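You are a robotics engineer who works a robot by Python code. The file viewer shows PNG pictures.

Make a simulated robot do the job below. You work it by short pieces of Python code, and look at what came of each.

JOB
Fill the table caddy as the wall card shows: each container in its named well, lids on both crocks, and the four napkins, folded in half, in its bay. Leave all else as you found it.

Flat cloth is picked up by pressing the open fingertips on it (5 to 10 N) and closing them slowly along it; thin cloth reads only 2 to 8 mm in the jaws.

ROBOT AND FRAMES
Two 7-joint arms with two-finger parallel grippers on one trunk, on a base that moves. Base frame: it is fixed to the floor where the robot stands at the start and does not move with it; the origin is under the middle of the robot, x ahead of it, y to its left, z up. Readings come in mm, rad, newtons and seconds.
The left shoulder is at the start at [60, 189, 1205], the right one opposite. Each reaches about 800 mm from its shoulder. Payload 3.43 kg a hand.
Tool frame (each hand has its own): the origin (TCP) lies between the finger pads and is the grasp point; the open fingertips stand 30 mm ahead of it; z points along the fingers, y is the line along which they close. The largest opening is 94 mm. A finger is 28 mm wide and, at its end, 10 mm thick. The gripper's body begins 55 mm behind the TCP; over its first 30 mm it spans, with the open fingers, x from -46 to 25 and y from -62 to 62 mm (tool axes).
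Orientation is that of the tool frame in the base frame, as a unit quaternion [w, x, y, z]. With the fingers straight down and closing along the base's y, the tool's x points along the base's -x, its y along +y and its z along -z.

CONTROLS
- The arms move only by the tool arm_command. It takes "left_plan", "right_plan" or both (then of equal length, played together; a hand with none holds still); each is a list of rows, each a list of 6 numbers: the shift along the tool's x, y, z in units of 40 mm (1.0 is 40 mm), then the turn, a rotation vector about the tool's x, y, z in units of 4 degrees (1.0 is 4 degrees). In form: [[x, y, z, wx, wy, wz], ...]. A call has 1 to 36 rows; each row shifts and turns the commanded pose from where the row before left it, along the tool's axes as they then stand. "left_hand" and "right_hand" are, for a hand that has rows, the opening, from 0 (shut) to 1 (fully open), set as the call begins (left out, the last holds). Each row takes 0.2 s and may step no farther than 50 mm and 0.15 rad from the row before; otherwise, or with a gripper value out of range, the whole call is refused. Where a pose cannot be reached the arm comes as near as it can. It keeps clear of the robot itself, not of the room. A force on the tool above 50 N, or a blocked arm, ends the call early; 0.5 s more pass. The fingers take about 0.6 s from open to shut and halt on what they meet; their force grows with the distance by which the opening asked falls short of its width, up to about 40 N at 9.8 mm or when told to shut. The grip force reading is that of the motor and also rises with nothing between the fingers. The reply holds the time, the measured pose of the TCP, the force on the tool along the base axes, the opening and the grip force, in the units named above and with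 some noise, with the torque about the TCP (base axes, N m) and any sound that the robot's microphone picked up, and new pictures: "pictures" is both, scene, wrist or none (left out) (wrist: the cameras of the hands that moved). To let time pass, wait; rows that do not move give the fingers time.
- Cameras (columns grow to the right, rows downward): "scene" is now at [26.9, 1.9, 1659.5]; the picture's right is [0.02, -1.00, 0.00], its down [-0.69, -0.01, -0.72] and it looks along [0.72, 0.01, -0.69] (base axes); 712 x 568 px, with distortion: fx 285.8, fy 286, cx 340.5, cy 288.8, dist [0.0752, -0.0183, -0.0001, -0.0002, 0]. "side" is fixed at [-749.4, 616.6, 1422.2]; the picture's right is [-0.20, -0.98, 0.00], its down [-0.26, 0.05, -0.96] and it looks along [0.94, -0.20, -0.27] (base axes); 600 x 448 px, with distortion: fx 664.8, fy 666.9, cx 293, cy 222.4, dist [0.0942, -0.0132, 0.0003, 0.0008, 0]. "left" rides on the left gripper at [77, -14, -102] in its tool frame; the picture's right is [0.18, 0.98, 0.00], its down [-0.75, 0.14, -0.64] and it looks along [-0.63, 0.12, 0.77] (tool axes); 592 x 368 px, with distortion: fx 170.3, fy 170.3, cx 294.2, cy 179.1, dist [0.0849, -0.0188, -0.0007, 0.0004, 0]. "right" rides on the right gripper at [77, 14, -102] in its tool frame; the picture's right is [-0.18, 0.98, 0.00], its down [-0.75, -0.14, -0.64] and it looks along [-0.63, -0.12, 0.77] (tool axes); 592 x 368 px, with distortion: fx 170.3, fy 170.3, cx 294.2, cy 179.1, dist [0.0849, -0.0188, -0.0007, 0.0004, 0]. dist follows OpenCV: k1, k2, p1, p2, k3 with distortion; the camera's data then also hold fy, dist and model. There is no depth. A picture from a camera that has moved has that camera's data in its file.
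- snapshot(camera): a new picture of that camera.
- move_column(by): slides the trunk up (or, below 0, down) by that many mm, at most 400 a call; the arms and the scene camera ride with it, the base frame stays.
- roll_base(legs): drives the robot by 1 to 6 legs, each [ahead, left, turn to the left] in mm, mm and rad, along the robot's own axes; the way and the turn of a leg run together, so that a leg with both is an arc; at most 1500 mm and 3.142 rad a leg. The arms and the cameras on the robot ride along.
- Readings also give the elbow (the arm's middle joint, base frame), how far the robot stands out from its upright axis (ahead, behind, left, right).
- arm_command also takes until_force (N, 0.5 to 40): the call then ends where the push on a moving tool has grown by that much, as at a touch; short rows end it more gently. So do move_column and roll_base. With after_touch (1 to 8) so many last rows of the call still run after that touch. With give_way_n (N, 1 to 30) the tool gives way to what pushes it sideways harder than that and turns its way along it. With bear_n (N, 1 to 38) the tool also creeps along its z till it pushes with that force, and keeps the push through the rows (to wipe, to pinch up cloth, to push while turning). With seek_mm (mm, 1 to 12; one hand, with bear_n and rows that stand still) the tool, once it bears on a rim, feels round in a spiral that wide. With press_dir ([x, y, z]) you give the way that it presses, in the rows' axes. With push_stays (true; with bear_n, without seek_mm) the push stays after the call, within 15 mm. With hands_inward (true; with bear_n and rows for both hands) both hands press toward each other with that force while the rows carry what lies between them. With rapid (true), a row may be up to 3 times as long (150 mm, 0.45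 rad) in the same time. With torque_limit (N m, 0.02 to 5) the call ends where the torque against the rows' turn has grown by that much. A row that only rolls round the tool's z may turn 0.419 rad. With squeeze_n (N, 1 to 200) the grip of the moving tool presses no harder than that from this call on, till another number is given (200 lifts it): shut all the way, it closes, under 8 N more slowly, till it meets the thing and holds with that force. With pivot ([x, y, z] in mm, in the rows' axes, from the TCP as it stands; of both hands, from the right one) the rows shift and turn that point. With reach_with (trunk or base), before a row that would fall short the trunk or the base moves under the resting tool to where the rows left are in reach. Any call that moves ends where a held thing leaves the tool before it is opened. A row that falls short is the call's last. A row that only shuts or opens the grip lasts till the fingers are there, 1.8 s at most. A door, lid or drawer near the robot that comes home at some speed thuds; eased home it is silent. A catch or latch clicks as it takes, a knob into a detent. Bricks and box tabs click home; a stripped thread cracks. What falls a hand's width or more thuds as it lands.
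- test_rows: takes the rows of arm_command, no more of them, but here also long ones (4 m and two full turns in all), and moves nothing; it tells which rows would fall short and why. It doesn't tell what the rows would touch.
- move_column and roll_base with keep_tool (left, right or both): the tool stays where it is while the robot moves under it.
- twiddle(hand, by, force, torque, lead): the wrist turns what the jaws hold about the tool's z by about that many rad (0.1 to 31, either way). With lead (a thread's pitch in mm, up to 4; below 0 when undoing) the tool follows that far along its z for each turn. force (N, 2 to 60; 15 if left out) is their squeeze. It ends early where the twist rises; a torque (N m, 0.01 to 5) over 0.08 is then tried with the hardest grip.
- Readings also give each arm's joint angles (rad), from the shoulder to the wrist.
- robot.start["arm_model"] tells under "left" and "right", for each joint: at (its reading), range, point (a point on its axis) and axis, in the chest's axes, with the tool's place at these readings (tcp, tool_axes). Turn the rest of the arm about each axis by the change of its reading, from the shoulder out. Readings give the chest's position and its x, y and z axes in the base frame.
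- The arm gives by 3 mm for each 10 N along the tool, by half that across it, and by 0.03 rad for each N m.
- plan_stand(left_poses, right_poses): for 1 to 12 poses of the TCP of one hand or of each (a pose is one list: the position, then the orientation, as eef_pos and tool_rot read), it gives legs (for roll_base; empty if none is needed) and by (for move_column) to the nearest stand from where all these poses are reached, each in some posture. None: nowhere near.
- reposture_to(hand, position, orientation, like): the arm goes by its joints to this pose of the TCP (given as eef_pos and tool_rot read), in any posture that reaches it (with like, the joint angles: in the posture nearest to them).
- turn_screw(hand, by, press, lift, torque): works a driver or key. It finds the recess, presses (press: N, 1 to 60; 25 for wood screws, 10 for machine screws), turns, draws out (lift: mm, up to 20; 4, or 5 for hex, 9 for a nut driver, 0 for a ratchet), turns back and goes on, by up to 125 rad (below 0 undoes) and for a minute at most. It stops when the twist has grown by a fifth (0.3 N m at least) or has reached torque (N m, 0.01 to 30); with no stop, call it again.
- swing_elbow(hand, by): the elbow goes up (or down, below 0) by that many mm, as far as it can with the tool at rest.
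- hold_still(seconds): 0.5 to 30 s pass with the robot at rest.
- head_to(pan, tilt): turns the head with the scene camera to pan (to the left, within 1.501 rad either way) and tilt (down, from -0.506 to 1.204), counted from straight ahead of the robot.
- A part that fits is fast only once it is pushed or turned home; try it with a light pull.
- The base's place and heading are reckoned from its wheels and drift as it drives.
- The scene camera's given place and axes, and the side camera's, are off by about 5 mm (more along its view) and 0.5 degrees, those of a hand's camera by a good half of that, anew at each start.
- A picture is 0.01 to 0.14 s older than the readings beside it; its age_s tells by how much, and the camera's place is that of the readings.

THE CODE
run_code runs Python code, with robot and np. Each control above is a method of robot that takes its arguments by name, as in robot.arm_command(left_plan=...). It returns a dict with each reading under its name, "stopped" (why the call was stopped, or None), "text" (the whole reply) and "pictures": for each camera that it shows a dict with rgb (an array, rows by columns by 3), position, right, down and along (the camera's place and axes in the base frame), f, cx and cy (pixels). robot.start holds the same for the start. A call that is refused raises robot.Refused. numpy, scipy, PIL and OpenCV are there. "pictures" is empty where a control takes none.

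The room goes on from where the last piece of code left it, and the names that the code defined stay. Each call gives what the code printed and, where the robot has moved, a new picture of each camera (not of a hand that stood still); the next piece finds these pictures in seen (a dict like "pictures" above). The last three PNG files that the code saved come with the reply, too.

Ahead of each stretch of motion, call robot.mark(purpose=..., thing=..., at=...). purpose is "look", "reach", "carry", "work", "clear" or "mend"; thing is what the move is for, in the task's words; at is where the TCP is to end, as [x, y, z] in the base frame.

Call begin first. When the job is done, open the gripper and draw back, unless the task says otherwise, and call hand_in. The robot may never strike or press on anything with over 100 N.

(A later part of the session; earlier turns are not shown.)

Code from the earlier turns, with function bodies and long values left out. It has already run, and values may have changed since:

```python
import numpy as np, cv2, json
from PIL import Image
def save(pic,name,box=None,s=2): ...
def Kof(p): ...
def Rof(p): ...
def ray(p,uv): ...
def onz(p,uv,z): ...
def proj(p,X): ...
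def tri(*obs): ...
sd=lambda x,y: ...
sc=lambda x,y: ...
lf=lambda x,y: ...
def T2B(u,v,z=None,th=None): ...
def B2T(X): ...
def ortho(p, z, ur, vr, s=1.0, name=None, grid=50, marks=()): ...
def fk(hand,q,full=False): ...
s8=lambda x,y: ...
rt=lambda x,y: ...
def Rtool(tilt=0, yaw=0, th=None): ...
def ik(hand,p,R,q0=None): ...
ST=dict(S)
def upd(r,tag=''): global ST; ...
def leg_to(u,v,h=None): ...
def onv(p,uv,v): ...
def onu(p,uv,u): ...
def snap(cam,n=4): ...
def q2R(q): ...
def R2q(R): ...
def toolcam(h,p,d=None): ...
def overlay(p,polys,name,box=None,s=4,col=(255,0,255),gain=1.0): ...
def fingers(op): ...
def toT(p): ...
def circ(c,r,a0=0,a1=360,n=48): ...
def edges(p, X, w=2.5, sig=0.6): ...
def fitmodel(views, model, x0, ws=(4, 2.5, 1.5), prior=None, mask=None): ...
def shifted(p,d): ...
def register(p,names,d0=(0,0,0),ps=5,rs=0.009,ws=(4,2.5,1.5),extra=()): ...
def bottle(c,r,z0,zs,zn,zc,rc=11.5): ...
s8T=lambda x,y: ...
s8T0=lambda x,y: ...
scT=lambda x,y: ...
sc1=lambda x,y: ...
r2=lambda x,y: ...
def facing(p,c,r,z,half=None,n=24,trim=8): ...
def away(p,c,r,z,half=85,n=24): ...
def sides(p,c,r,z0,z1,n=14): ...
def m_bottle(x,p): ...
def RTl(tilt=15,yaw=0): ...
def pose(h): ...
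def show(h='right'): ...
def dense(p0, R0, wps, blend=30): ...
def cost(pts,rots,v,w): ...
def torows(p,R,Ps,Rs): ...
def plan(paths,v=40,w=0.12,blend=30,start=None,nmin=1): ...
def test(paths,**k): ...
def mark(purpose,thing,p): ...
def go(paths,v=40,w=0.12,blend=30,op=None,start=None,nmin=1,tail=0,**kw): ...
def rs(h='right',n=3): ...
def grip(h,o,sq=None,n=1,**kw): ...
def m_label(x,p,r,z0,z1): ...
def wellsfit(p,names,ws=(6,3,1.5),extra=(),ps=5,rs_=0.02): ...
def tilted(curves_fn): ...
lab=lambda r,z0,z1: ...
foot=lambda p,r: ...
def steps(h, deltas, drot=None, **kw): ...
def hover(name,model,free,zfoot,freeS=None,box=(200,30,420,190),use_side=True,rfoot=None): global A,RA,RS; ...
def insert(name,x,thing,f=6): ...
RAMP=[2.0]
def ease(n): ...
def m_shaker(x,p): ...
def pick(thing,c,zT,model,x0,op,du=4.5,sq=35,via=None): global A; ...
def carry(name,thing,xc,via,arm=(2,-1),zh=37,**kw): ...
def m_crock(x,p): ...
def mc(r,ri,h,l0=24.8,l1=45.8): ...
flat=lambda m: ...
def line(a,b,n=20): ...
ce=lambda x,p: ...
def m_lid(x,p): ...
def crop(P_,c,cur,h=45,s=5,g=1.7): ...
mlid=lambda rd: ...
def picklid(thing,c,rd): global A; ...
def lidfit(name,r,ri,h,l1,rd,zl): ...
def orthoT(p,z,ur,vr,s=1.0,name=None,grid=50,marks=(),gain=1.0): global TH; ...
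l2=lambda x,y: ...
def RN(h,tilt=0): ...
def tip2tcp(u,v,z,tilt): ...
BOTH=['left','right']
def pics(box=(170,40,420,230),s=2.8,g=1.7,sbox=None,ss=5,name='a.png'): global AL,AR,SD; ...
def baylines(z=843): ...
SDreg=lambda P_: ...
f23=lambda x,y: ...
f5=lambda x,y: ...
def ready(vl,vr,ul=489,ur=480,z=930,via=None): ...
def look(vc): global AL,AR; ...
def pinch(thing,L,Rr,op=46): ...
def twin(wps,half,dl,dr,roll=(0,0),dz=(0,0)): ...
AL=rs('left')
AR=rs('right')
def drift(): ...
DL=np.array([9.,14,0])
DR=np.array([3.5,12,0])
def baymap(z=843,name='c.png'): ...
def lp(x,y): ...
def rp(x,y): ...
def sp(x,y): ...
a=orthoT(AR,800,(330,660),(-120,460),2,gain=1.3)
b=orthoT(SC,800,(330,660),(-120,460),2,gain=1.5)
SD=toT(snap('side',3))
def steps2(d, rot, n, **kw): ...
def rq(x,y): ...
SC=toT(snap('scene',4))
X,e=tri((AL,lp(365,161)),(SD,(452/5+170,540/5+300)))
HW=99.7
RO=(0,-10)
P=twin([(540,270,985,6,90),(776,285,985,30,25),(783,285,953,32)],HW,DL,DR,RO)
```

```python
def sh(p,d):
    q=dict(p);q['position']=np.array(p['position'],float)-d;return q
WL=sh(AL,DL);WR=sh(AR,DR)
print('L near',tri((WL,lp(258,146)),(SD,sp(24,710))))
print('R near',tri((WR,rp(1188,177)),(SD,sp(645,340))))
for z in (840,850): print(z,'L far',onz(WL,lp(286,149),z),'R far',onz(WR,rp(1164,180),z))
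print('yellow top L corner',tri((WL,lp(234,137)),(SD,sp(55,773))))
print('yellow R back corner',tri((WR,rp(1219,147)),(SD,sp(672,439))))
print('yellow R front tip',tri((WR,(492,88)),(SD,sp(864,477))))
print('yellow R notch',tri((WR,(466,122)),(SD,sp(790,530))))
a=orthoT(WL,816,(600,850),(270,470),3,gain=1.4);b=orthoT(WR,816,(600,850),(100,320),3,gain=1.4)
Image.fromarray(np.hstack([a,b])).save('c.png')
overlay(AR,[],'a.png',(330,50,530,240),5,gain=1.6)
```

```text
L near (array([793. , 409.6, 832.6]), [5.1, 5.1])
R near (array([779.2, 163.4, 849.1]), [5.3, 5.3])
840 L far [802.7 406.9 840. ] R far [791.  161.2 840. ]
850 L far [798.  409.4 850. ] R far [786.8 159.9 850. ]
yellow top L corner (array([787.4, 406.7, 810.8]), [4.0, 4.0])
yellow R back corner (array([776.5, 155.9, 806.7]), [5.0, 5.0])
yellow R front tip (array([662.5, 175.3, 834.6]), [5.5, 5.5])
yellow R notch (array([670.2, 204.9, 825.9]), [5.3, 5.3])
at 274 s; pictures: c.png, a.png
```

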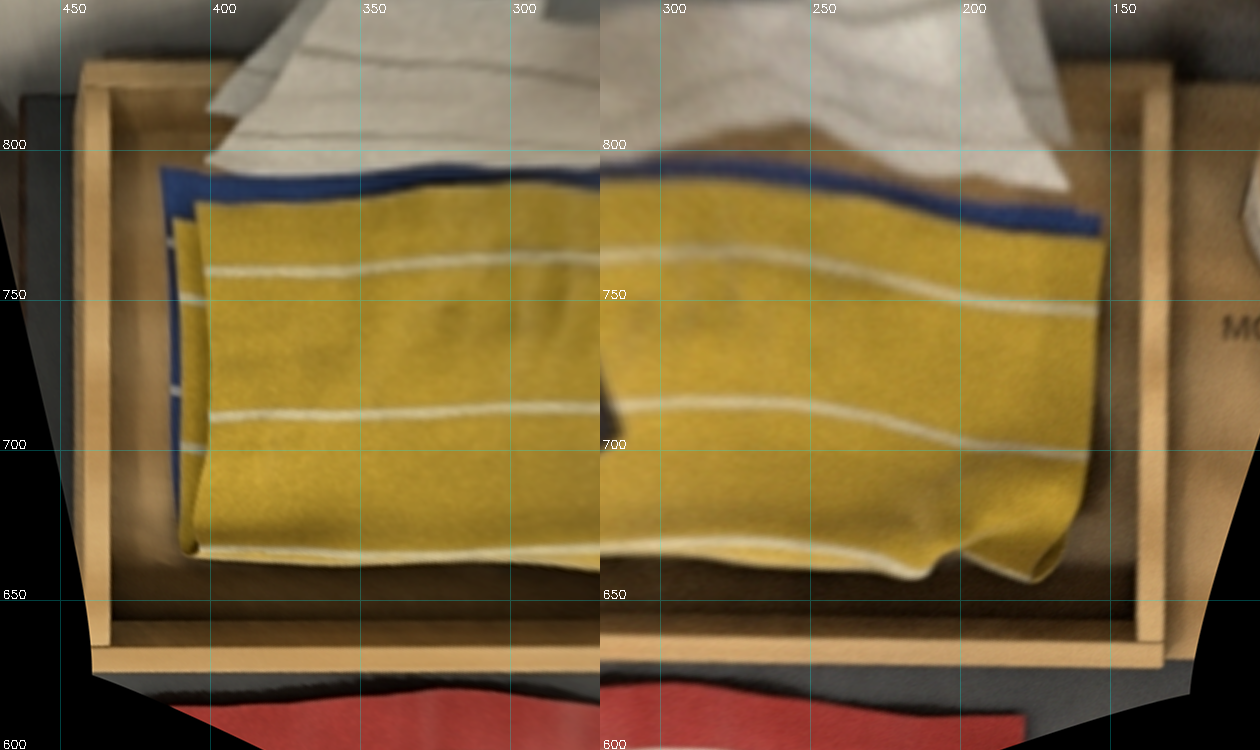

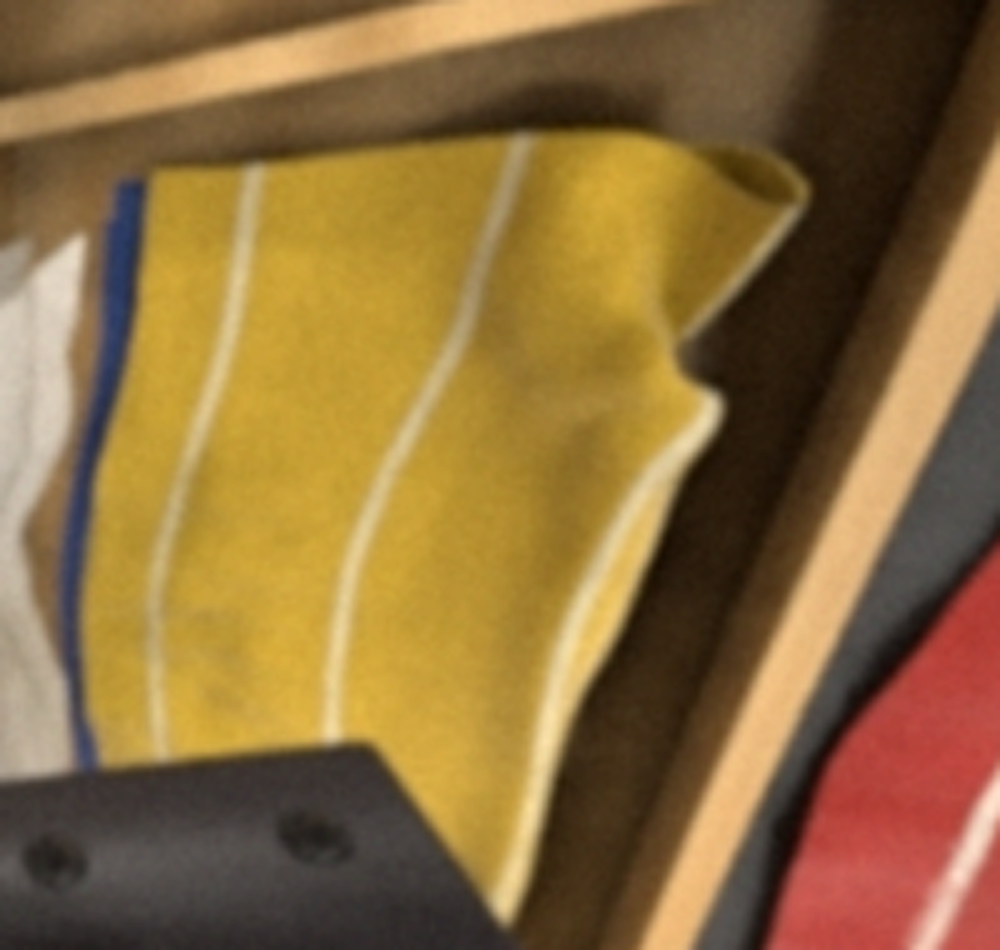

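```python
RAMP[0]=2
P=twin([(785,285,935,32,5),(786,285,924,32,5),(768,285,917,31,12),(744,285,898,28)],HW,DL,DR,RO)
mark('carry','white napkin',P['right'][-1][0])
go(P,v=10)
pics(box=(140,20,450,230),s=2.3,sbox=(0,290,240,448),ss=5)
```

```text
["left joints allow a turn about the tool's z of: [1.047, -6.283]", "right joints allow a turn about the tool's z of: [3.316, -2.967]", 'stops so far: 4, the hardest at 72 N']
left T [738.6 399.  924.6] tilt u/v [28.  0.] yaw -89.8 F [ 0.3 -0.8  0.6] op 1.9 gf 39.5 t 276.7
   err [-0.3  0.3  0.1] [-1. -1.  2.]
right T [733.3 202.5 924.9] tilt u/v [ 27.9 -11.3] yaw 90.0 F [0.8 0.3 0.2] op 1.9 gf 40.1 t 276.7
   err [-0.3 -0.   0.8] [-1.  3. -0.]
at 277 s; pictures: scene, right, left, side, a.png, b.png
```

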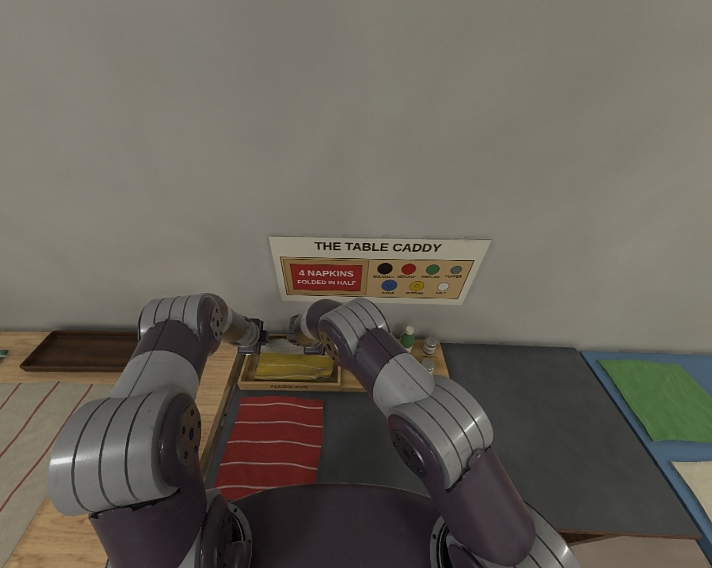

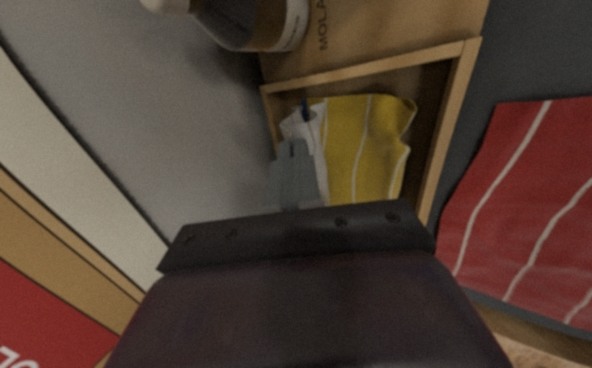

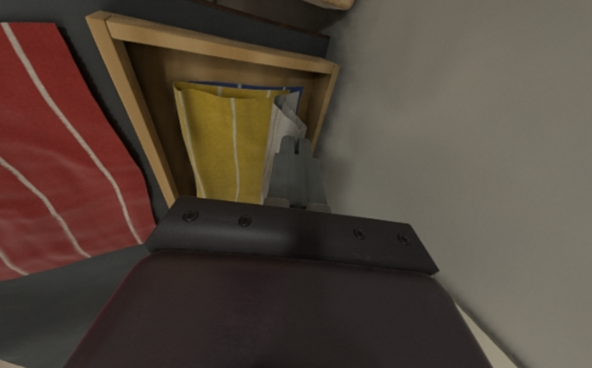

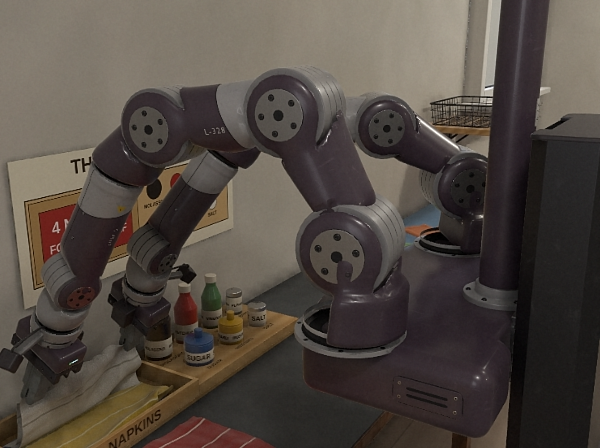

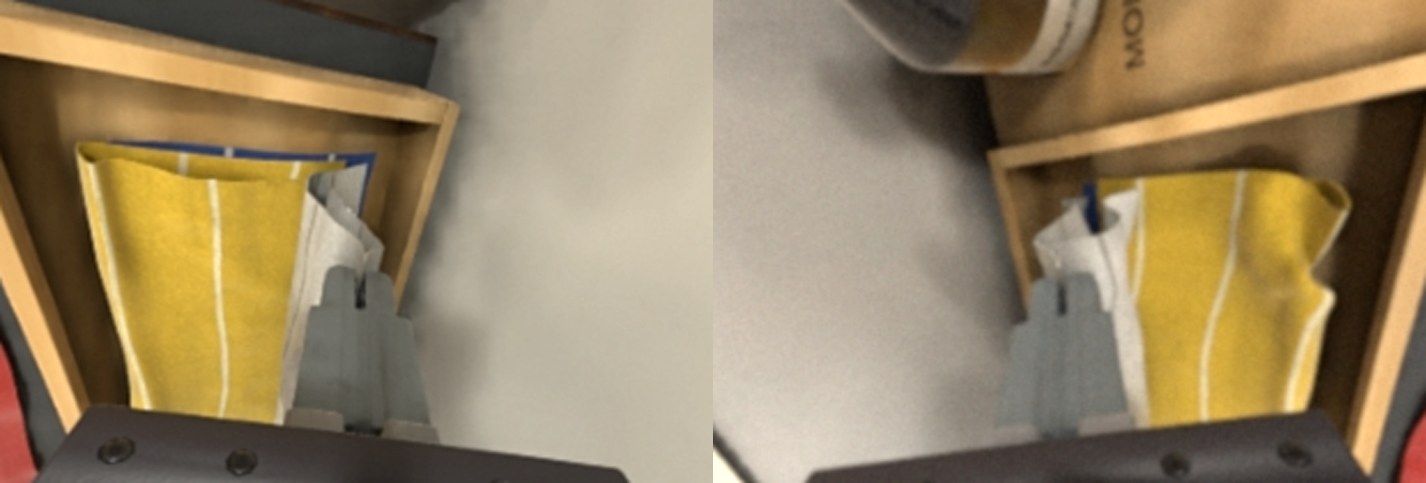

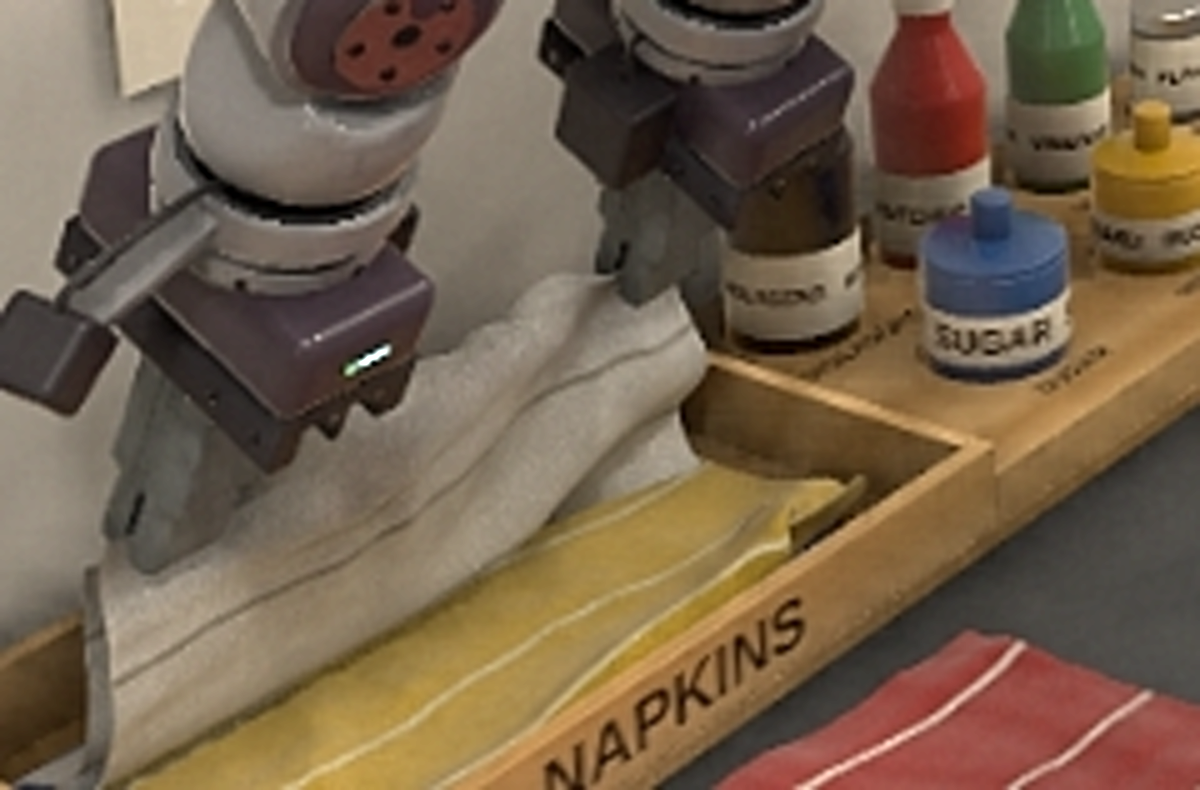

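```python
WL=sh(AL,DL);WR=sh(AR,DR)
print('R near corner',onz(WR,rp(1139,190),814),'R far corner',onz(WR,rp(1064,201),812),'L near',onz(WL,lp(364,165),812))
def twin2(wps,half,roll):
    # wps: (u,v,zl,zr,tilt[,blend])
    a=twin([(w[0],w[1],w[2])+tuple(w[4:]) for w in wps],half,DL,DR,roll)
    b=twin([(w[0],w[1],w[3])+tuple(w[4:]) for w in wps],half,DL,DR,roll)
    return {'left':a['left'],'right':b['right']}
P=twin2([(772,285,926,926,31,14),(797,285,933,928,32)],HW,RO)
test(P,v=14)
mark('mend','white napkin',P['right'][-1][0])
go(P,v=14,tail=1)
pics(box=(140,20,450,230),s=2.3,sbox=(0,290,240,448),ss=5)
```

```text
R near corner [745.2 160.2 814. ] R far corner [791.  161.1 812. ] L near [789.6 410.  812. ]
7 rows: every row is in reach
["left joints allow a turn about the tool's z of: [1.047, -6.283]", "right joints allow a turn about the tool's z of: [3.491, -2.793]", 'stops so far: 4, the hardest at 72 N']
left T [790.4 398.9 957.9] tilt u/v [32.  -0.1] yaw -89.9 F [-0.  -0.8  0.6] op 1.9 gf 39.8 t 278.6
   err [ 0.3  0.2 -0.5] [-2. -1.  1.]
right T [785.1 203.1 953.4] tilt u/v [ 32.2 -12. ] yaw 90.0 F [0.3 0.4 0.1] op 1.9 gf 40.8 t 278.6
   err [0.3 0.6 0.3] [-3. -4. -2.]
at 279 s; pictures: scene, right, left, side, a.png, b.png
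```

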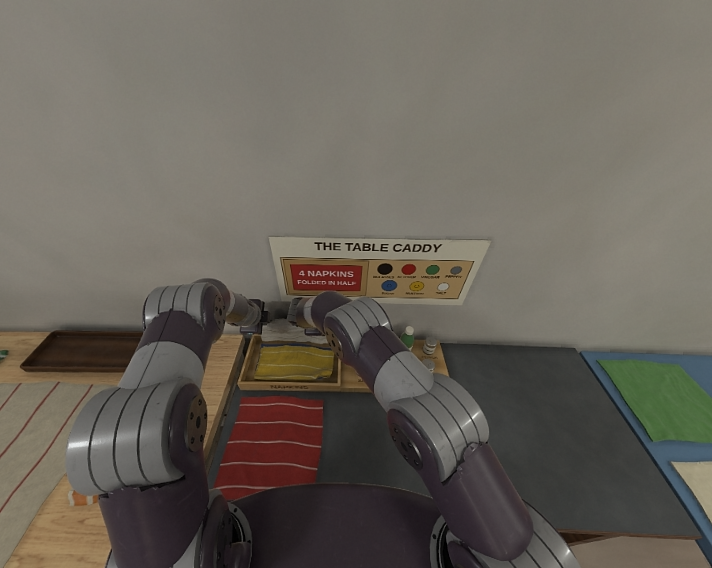

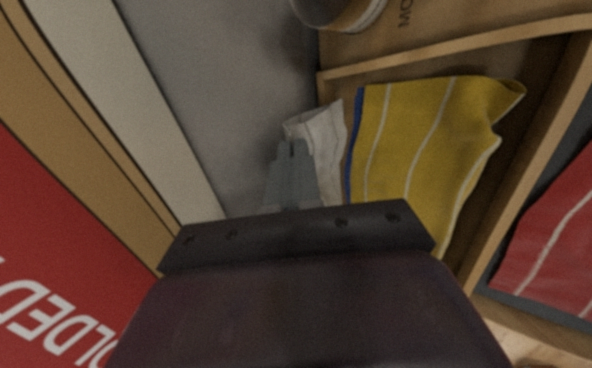

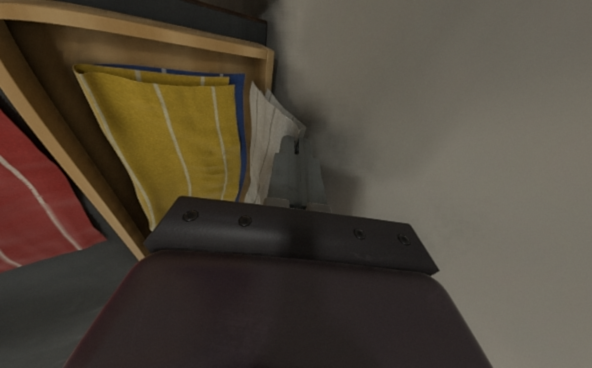

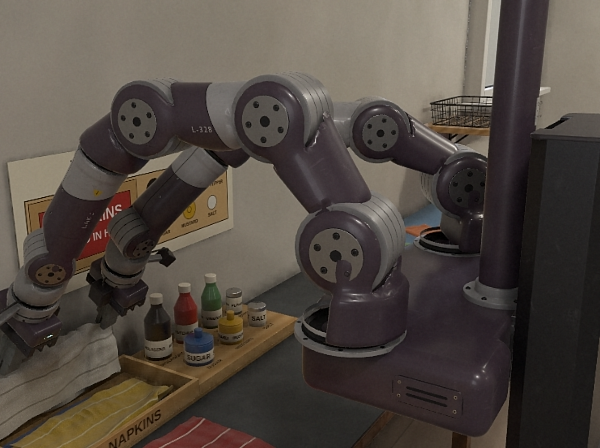

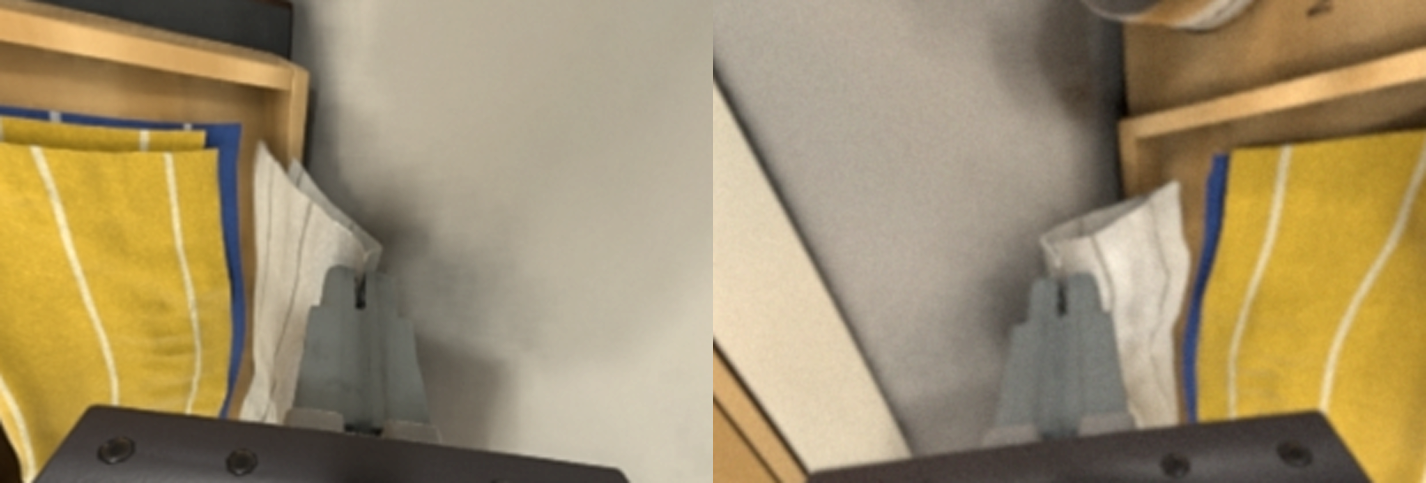

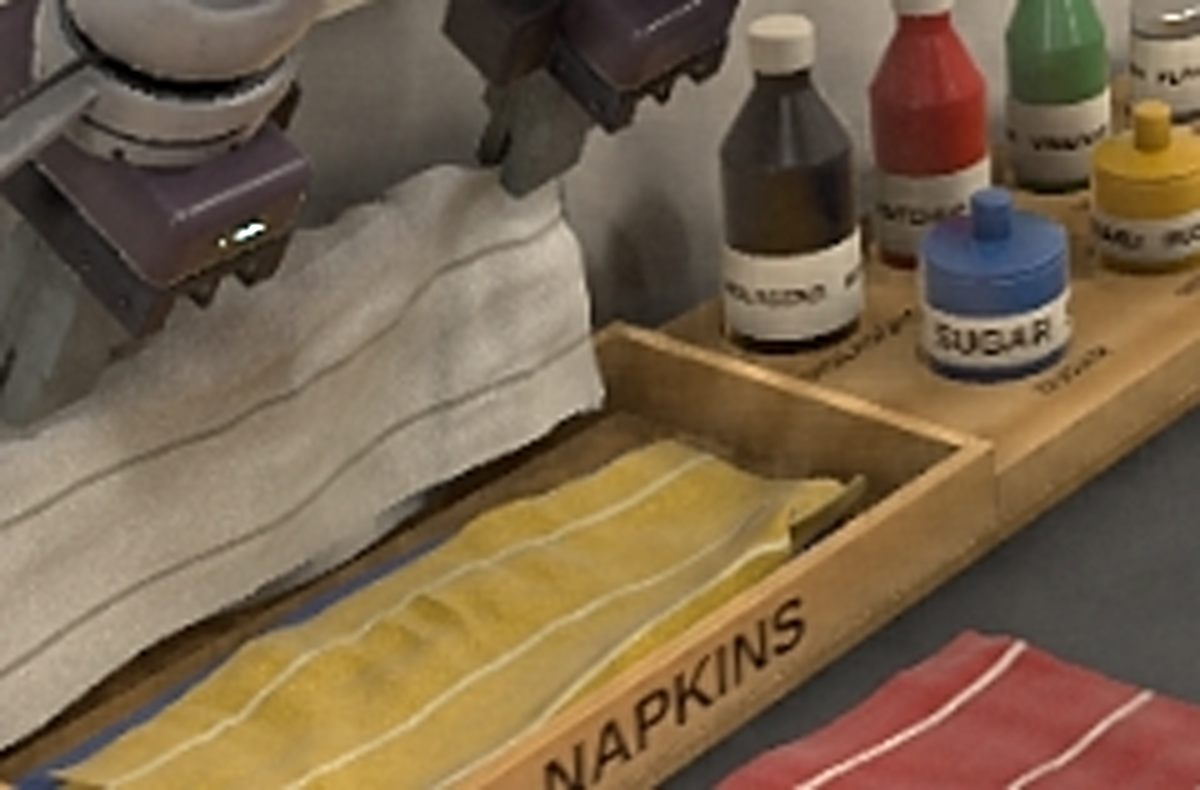

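```python
P=twin2([(796,285,922,909,32,5),(772,285,919,908,31,12),(744,285,905,898,28)],HW,RO)
mark('carry','white napkin',P['right'][-1][0])
go(P,v=10)
pics(box=(140,20,450,230),s=2.3,sbox=(0,290,240,448),ss=5)
```

```text
["left joints allow a turn about the tool's z of: [1.047, -6.283]", "right joints allow a turn about the tool's z of: [3.316, -2.967]", 'stops so far: 4, the hardest at 72 N']
left T [739.  398.4 932.3] tilt u/v [28.2 -0.1] yaw -89.9 F [ 0.1 -0.8  0.9] op 1.9 gf 39.5 t 281.2
   err [ 0.1 -0.3  0.8] [-2. -4.  1.]
right T [733.3 202.8 923.4] tilt u/v [ 28.  -11.3] yaw 90.1 F [0.5 0.5 0.2] op 1.9 gf 39.4 t 281.2
   err [-0.3  0.3 -0.7] [-1.  1.  2.]
at 281 s; pictures: scene, right, left, side, a.png, b.png
```

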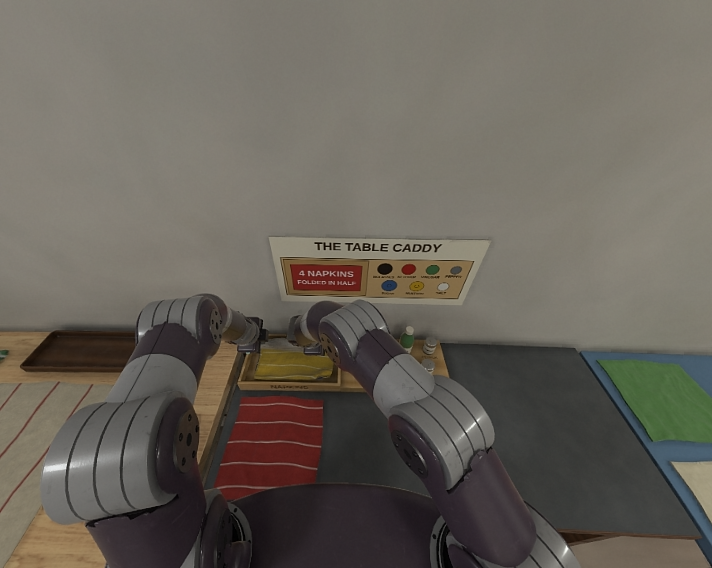

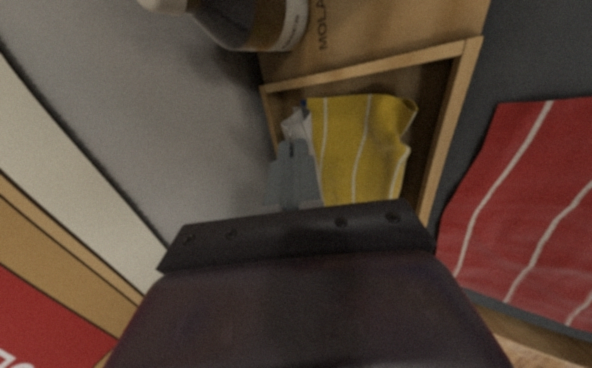

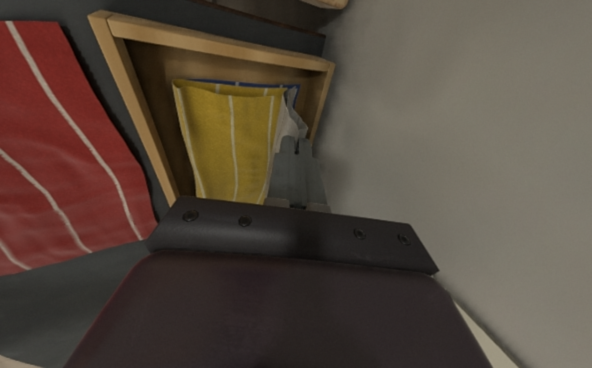

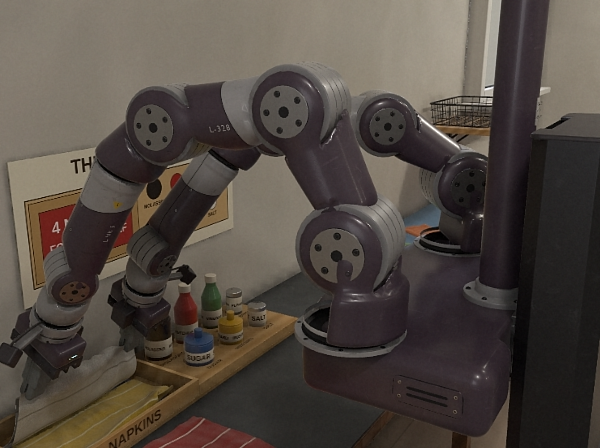

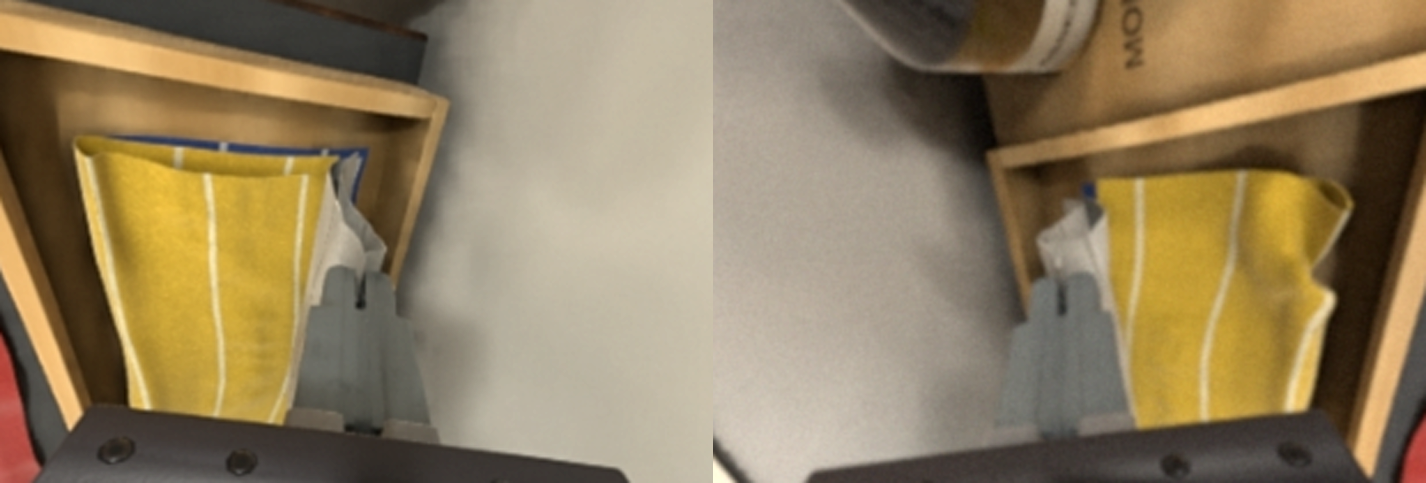

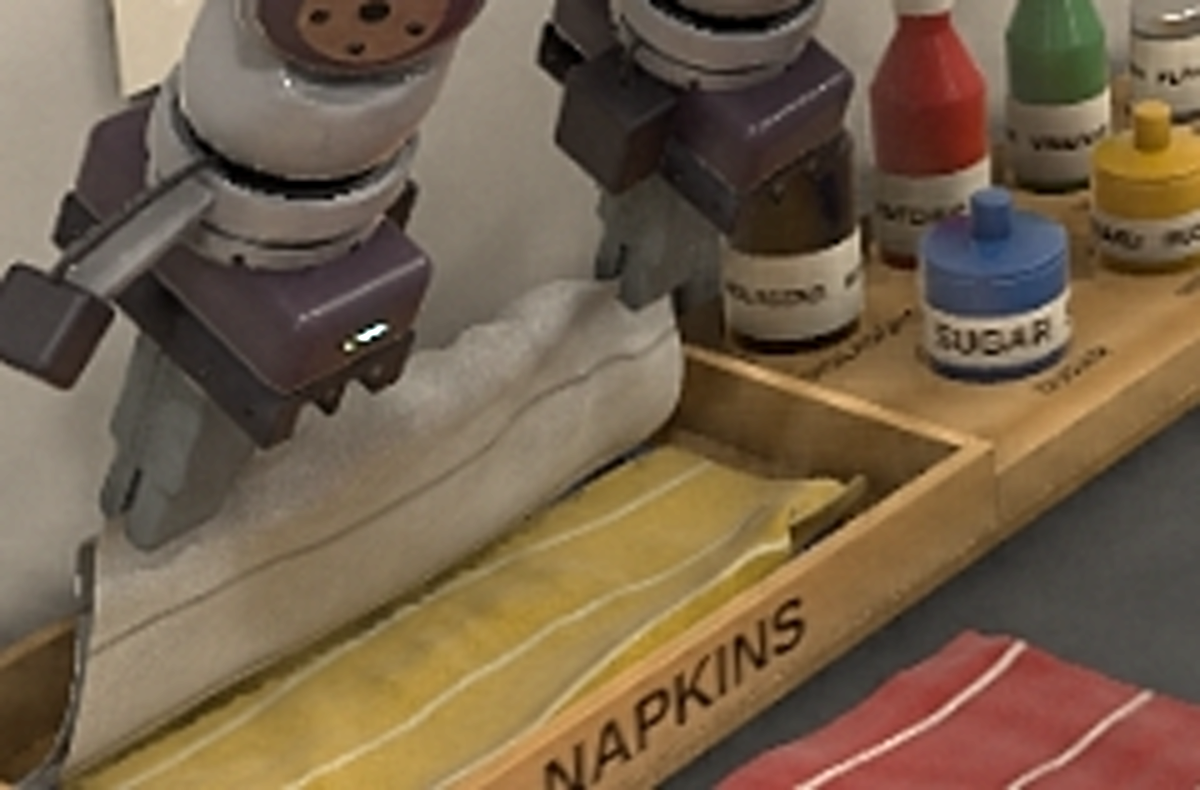

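```python
P=twin2([(711,285,873,870,24,15),(682,285,835,838,20)],HW,RO)
go(P,v=14)
assert not ST['stopped']
mark('clear','white napkin',(640,200,935))
grip(BOTH,21,200)
pics(box=(140,20,450,230),s=2.3,sbox=(0,290,240,448),ss=5)
```

```text
["left joints allow a turn about the tool's z of: [1.047, -6.283]", "right joints allow a turn about the tool's z of: [3.316, -2.967]", 'stops so far: 4, the hardest at 72 N']
left T [680.1 399.7 862.5] tilt u/v [19.9  0.1] yaw -90.3 F [ 0.1 -0.6  0.8] op 1.9 gf 40.5 t 283.4
   err [-0.6  1.  -0.7] [ 3.  2. -5.]
right T [675.5 202.2 866.5] tilt u/v [ 19.8 -10.2] yaw 89.7 F [0.6 0.1 0. ] op 1.9 gf 39.2 t 283.4
   err [ 0.1 -0.3  0.7] [ 8.  2. -3.]
left T [680.4 399.5 862.5] tilt u/v [20. -0.] yaw -90.2 F [-0.  -0.6  1. ] op 20.8 gf 0.0 t 284.0
right T [675.5 202.1 866.5] tilt u/v [ 19.7 -10.1] yaw 89.6 F [0.6 0.3 0. ] op 20.8 gf 0.1 t 284.0
at 284 s; pictures: scene, right, left, side, a.png, b.png
```

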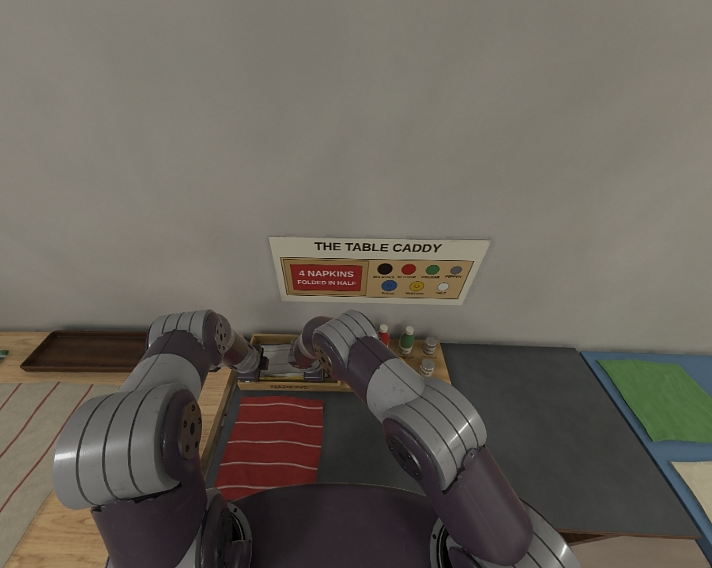

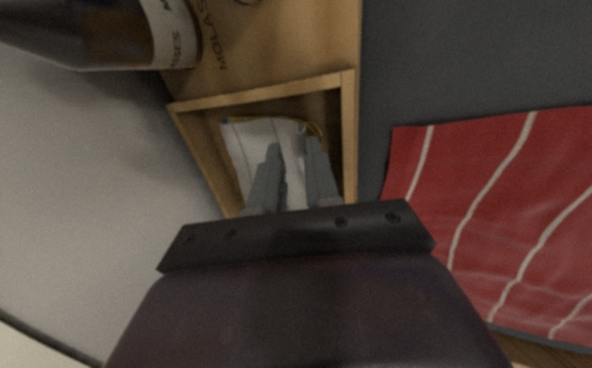

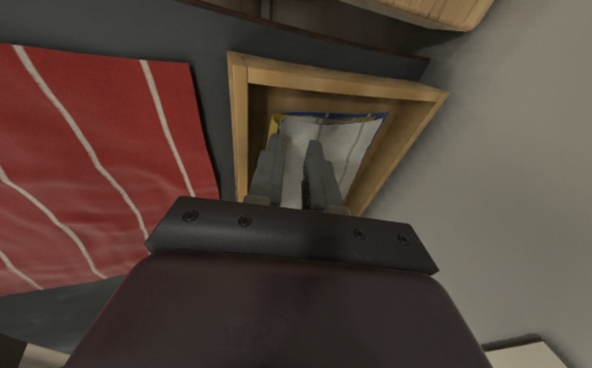

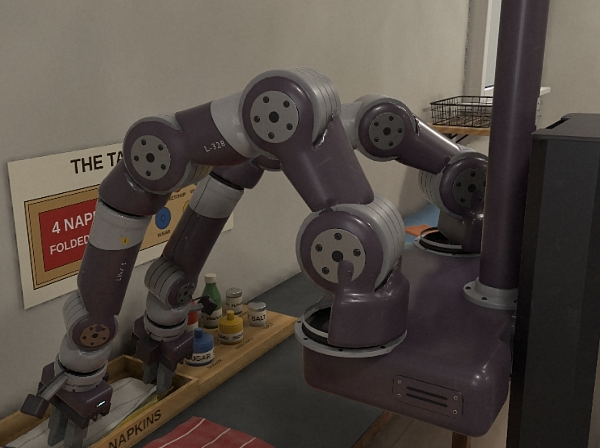

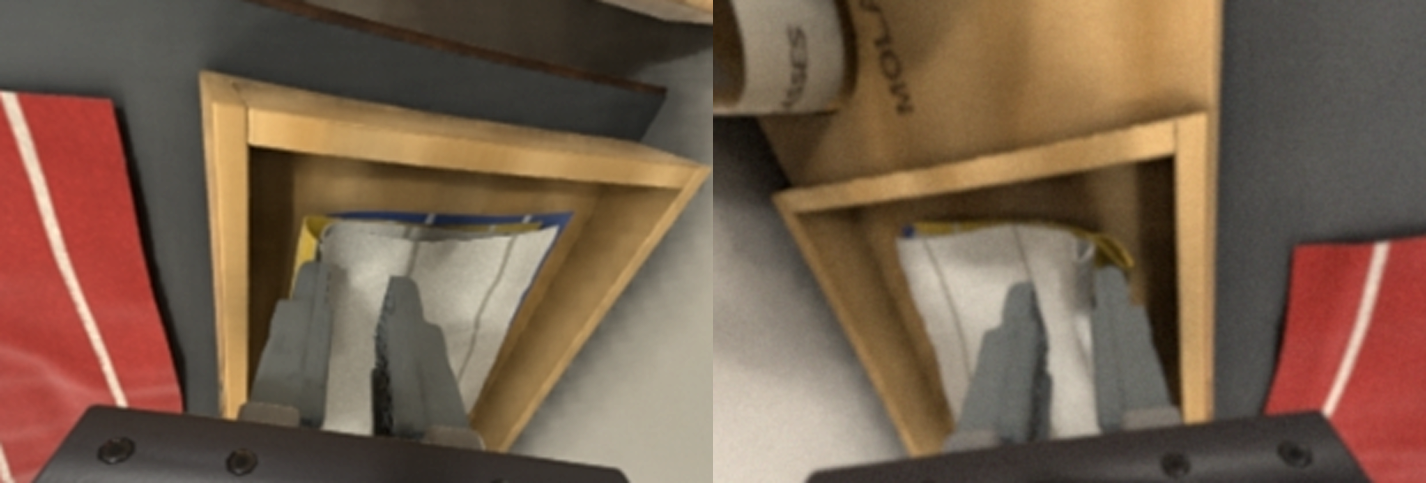

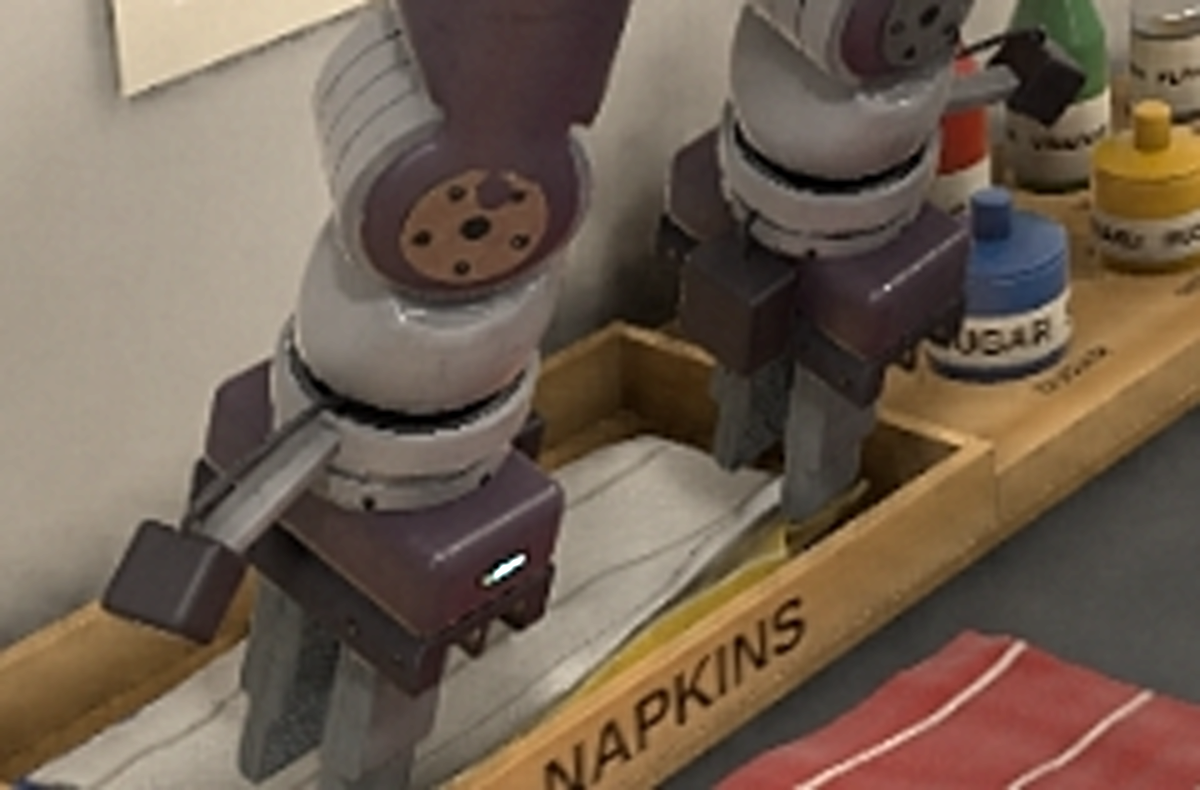

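```python
SC=toT(snap('scene',4))
overlay(SC,[],'a.png',(130,315,340,520),5,gain=1.5)
overlay(AL,[],'b.png',(160,0,560,120),3.5,gain=1.7)
```

```text
at 284 s; pictures: a.png, b.png
```

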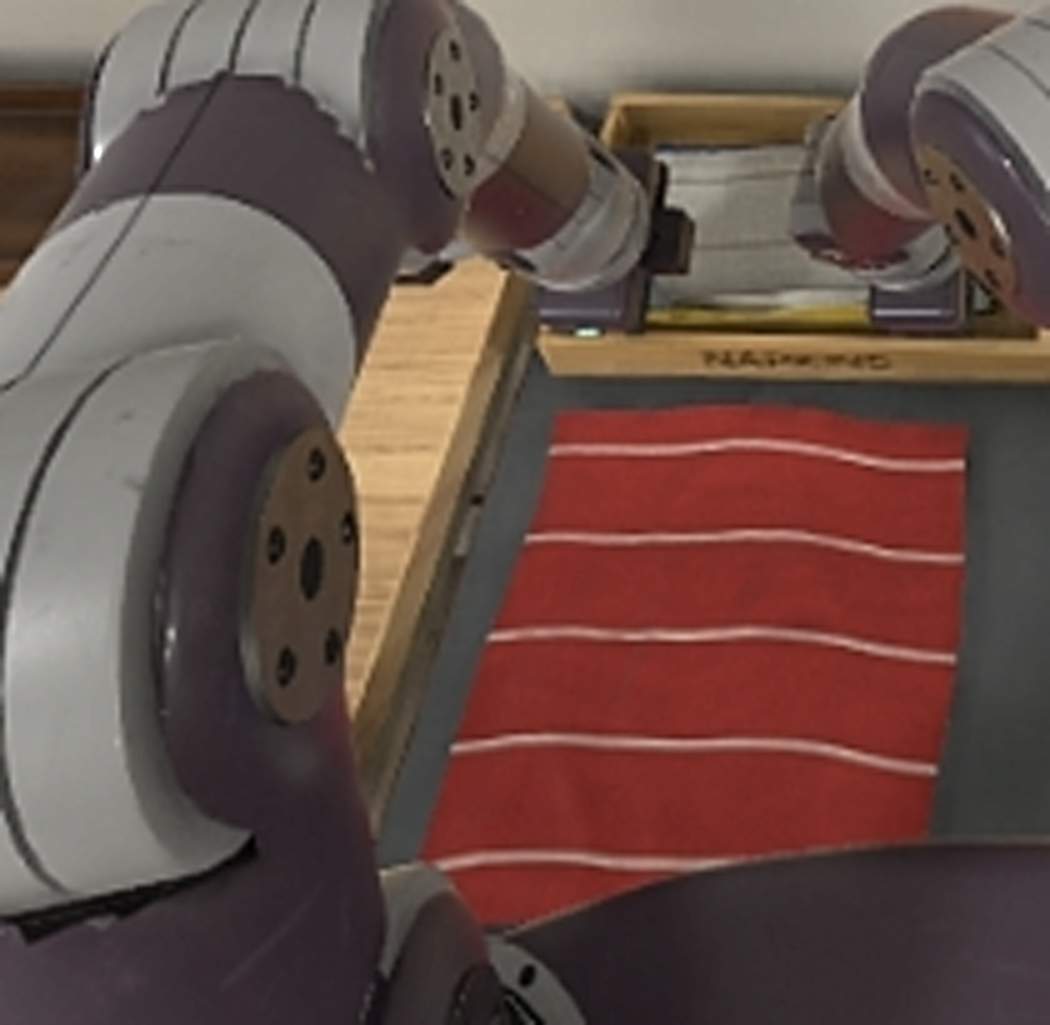

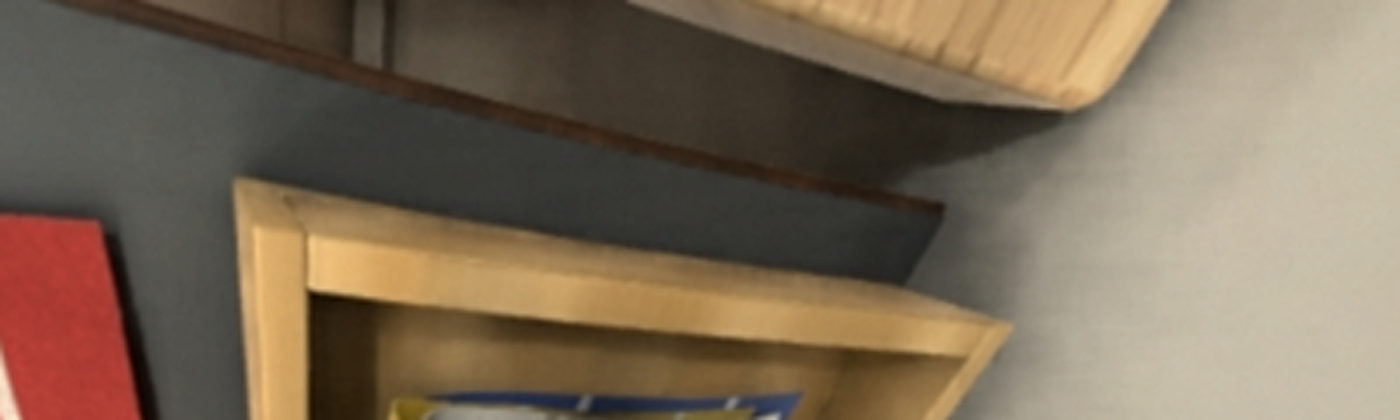

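```python
print(tri((AL,(466.3,30.9)),(SC,(242.6,335))))
o,d=ray(AL,(466.3,30.9));print(o+d*(830-o[0])/d[0], AL['position'])
o,d=ray(SC,(242.6,335));print(o+d*(832-o[0])/d[0])
for z in (830,850,870):
    print(z,[onz(SC,(x/5+130,y/5+315),z).round() for x,y in[(503,275),(415,585),(358,720)]])
print([onz(SC,(x/5+130,y/5+315),799).round() for x,y in[(535,340),(380,840),(487,637),(955,659)]])
print(ST['stands out'])
```

```text
(array([847.4, 504.2, 810.4]), [5.6, 5.6])
[830.  498.2 818. ] [632.2 477.2 953.6]
[832.  498.7 836.4]
830 [array([700., 503., 830.]), array([516., 493., 830.]), array([453., 499., 830.])]
850 [array([688., 494., 850.]), array([509., 485., 850.]), array([447., 491., 850.])]
870 [array([677., 485., 870.]), array([502., 477., 870.]), array([442., 482., 870.])]
[array([672., 482., 799.]), array([410., 482., 799.]), array([500., 458., 799.]), array([490., 201., 799.])]
[520.0, 260.0, 360.0, 280.0]
at 284 s; pictures: none, as the robot has not moved
```

```python
RAMP[0]=3
P=twin2([(673,285,860,863,20,12),(640,290,905,905,14,40)],HW,RO)
P['right'][1]=(P['right'][1][0],twin([(635,280,908,14,45)],98.5,DL,DR,(0,-7))['right'][0][1],40)
Q=ready(421,217,494,484,905)
for h in P: P[h]+=Q[h]
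test(P,v=28)
mark('reach','red napkin',(484,217,905))
go(P,v=28)
AL=rs('left');AR=rs('right')
Image.fromarray(np.hstack([orthoT(AL,799,(330,640),(320,520),3,gain=1.3),orthoT(AR,799,(330,640),(130,330),3,gain=1.3)])).save('a.png')
SD=toT(snap('side',3));overlay(SD,[],'b.png',(0,290,240,448),5,gain=1.6)
print(ST['left_joint angles'],ST['right_joint angles'],ST['chest position'])
```

```text
11 rows: every row is in reach
["left joints allow a turn about the tool's z of: [3.84, -6.283]", "right joints allow a turn about the tool's z of: [3.665, -2.269]", 'stops so far: 4, the hardest at 72 N']
left T [495.  420.9 905.8] tilt u/v [-0.1  0.3] yaw -90.1 F [-0.1  0.1  0.5] op 20.8 gf 0.1 t 286.7
   err [ 1.  -0.1  0.8] [ 6.  2. -2.]
right T [483.8 217.2 903.8] tilt u/v [ 0.2 -0.4] yaw 90.2 F [ 0.6 -0.2 -0.6] op 20.8 gf 0.1 t 286.7
   err [-0.2  0.2 -1.2] [-7. -3.  4.]
[0.353, 0.442, 0.709, 2.004, 0.396, -0.014, -2.316] [-0.853, 0.661, 0.485, 1.763, -0.028, 0.236, -0.698] [28.1, 237.0, 1205.3]
at 287 s; pictures: scene, right, left, side, a.png, b.png
```

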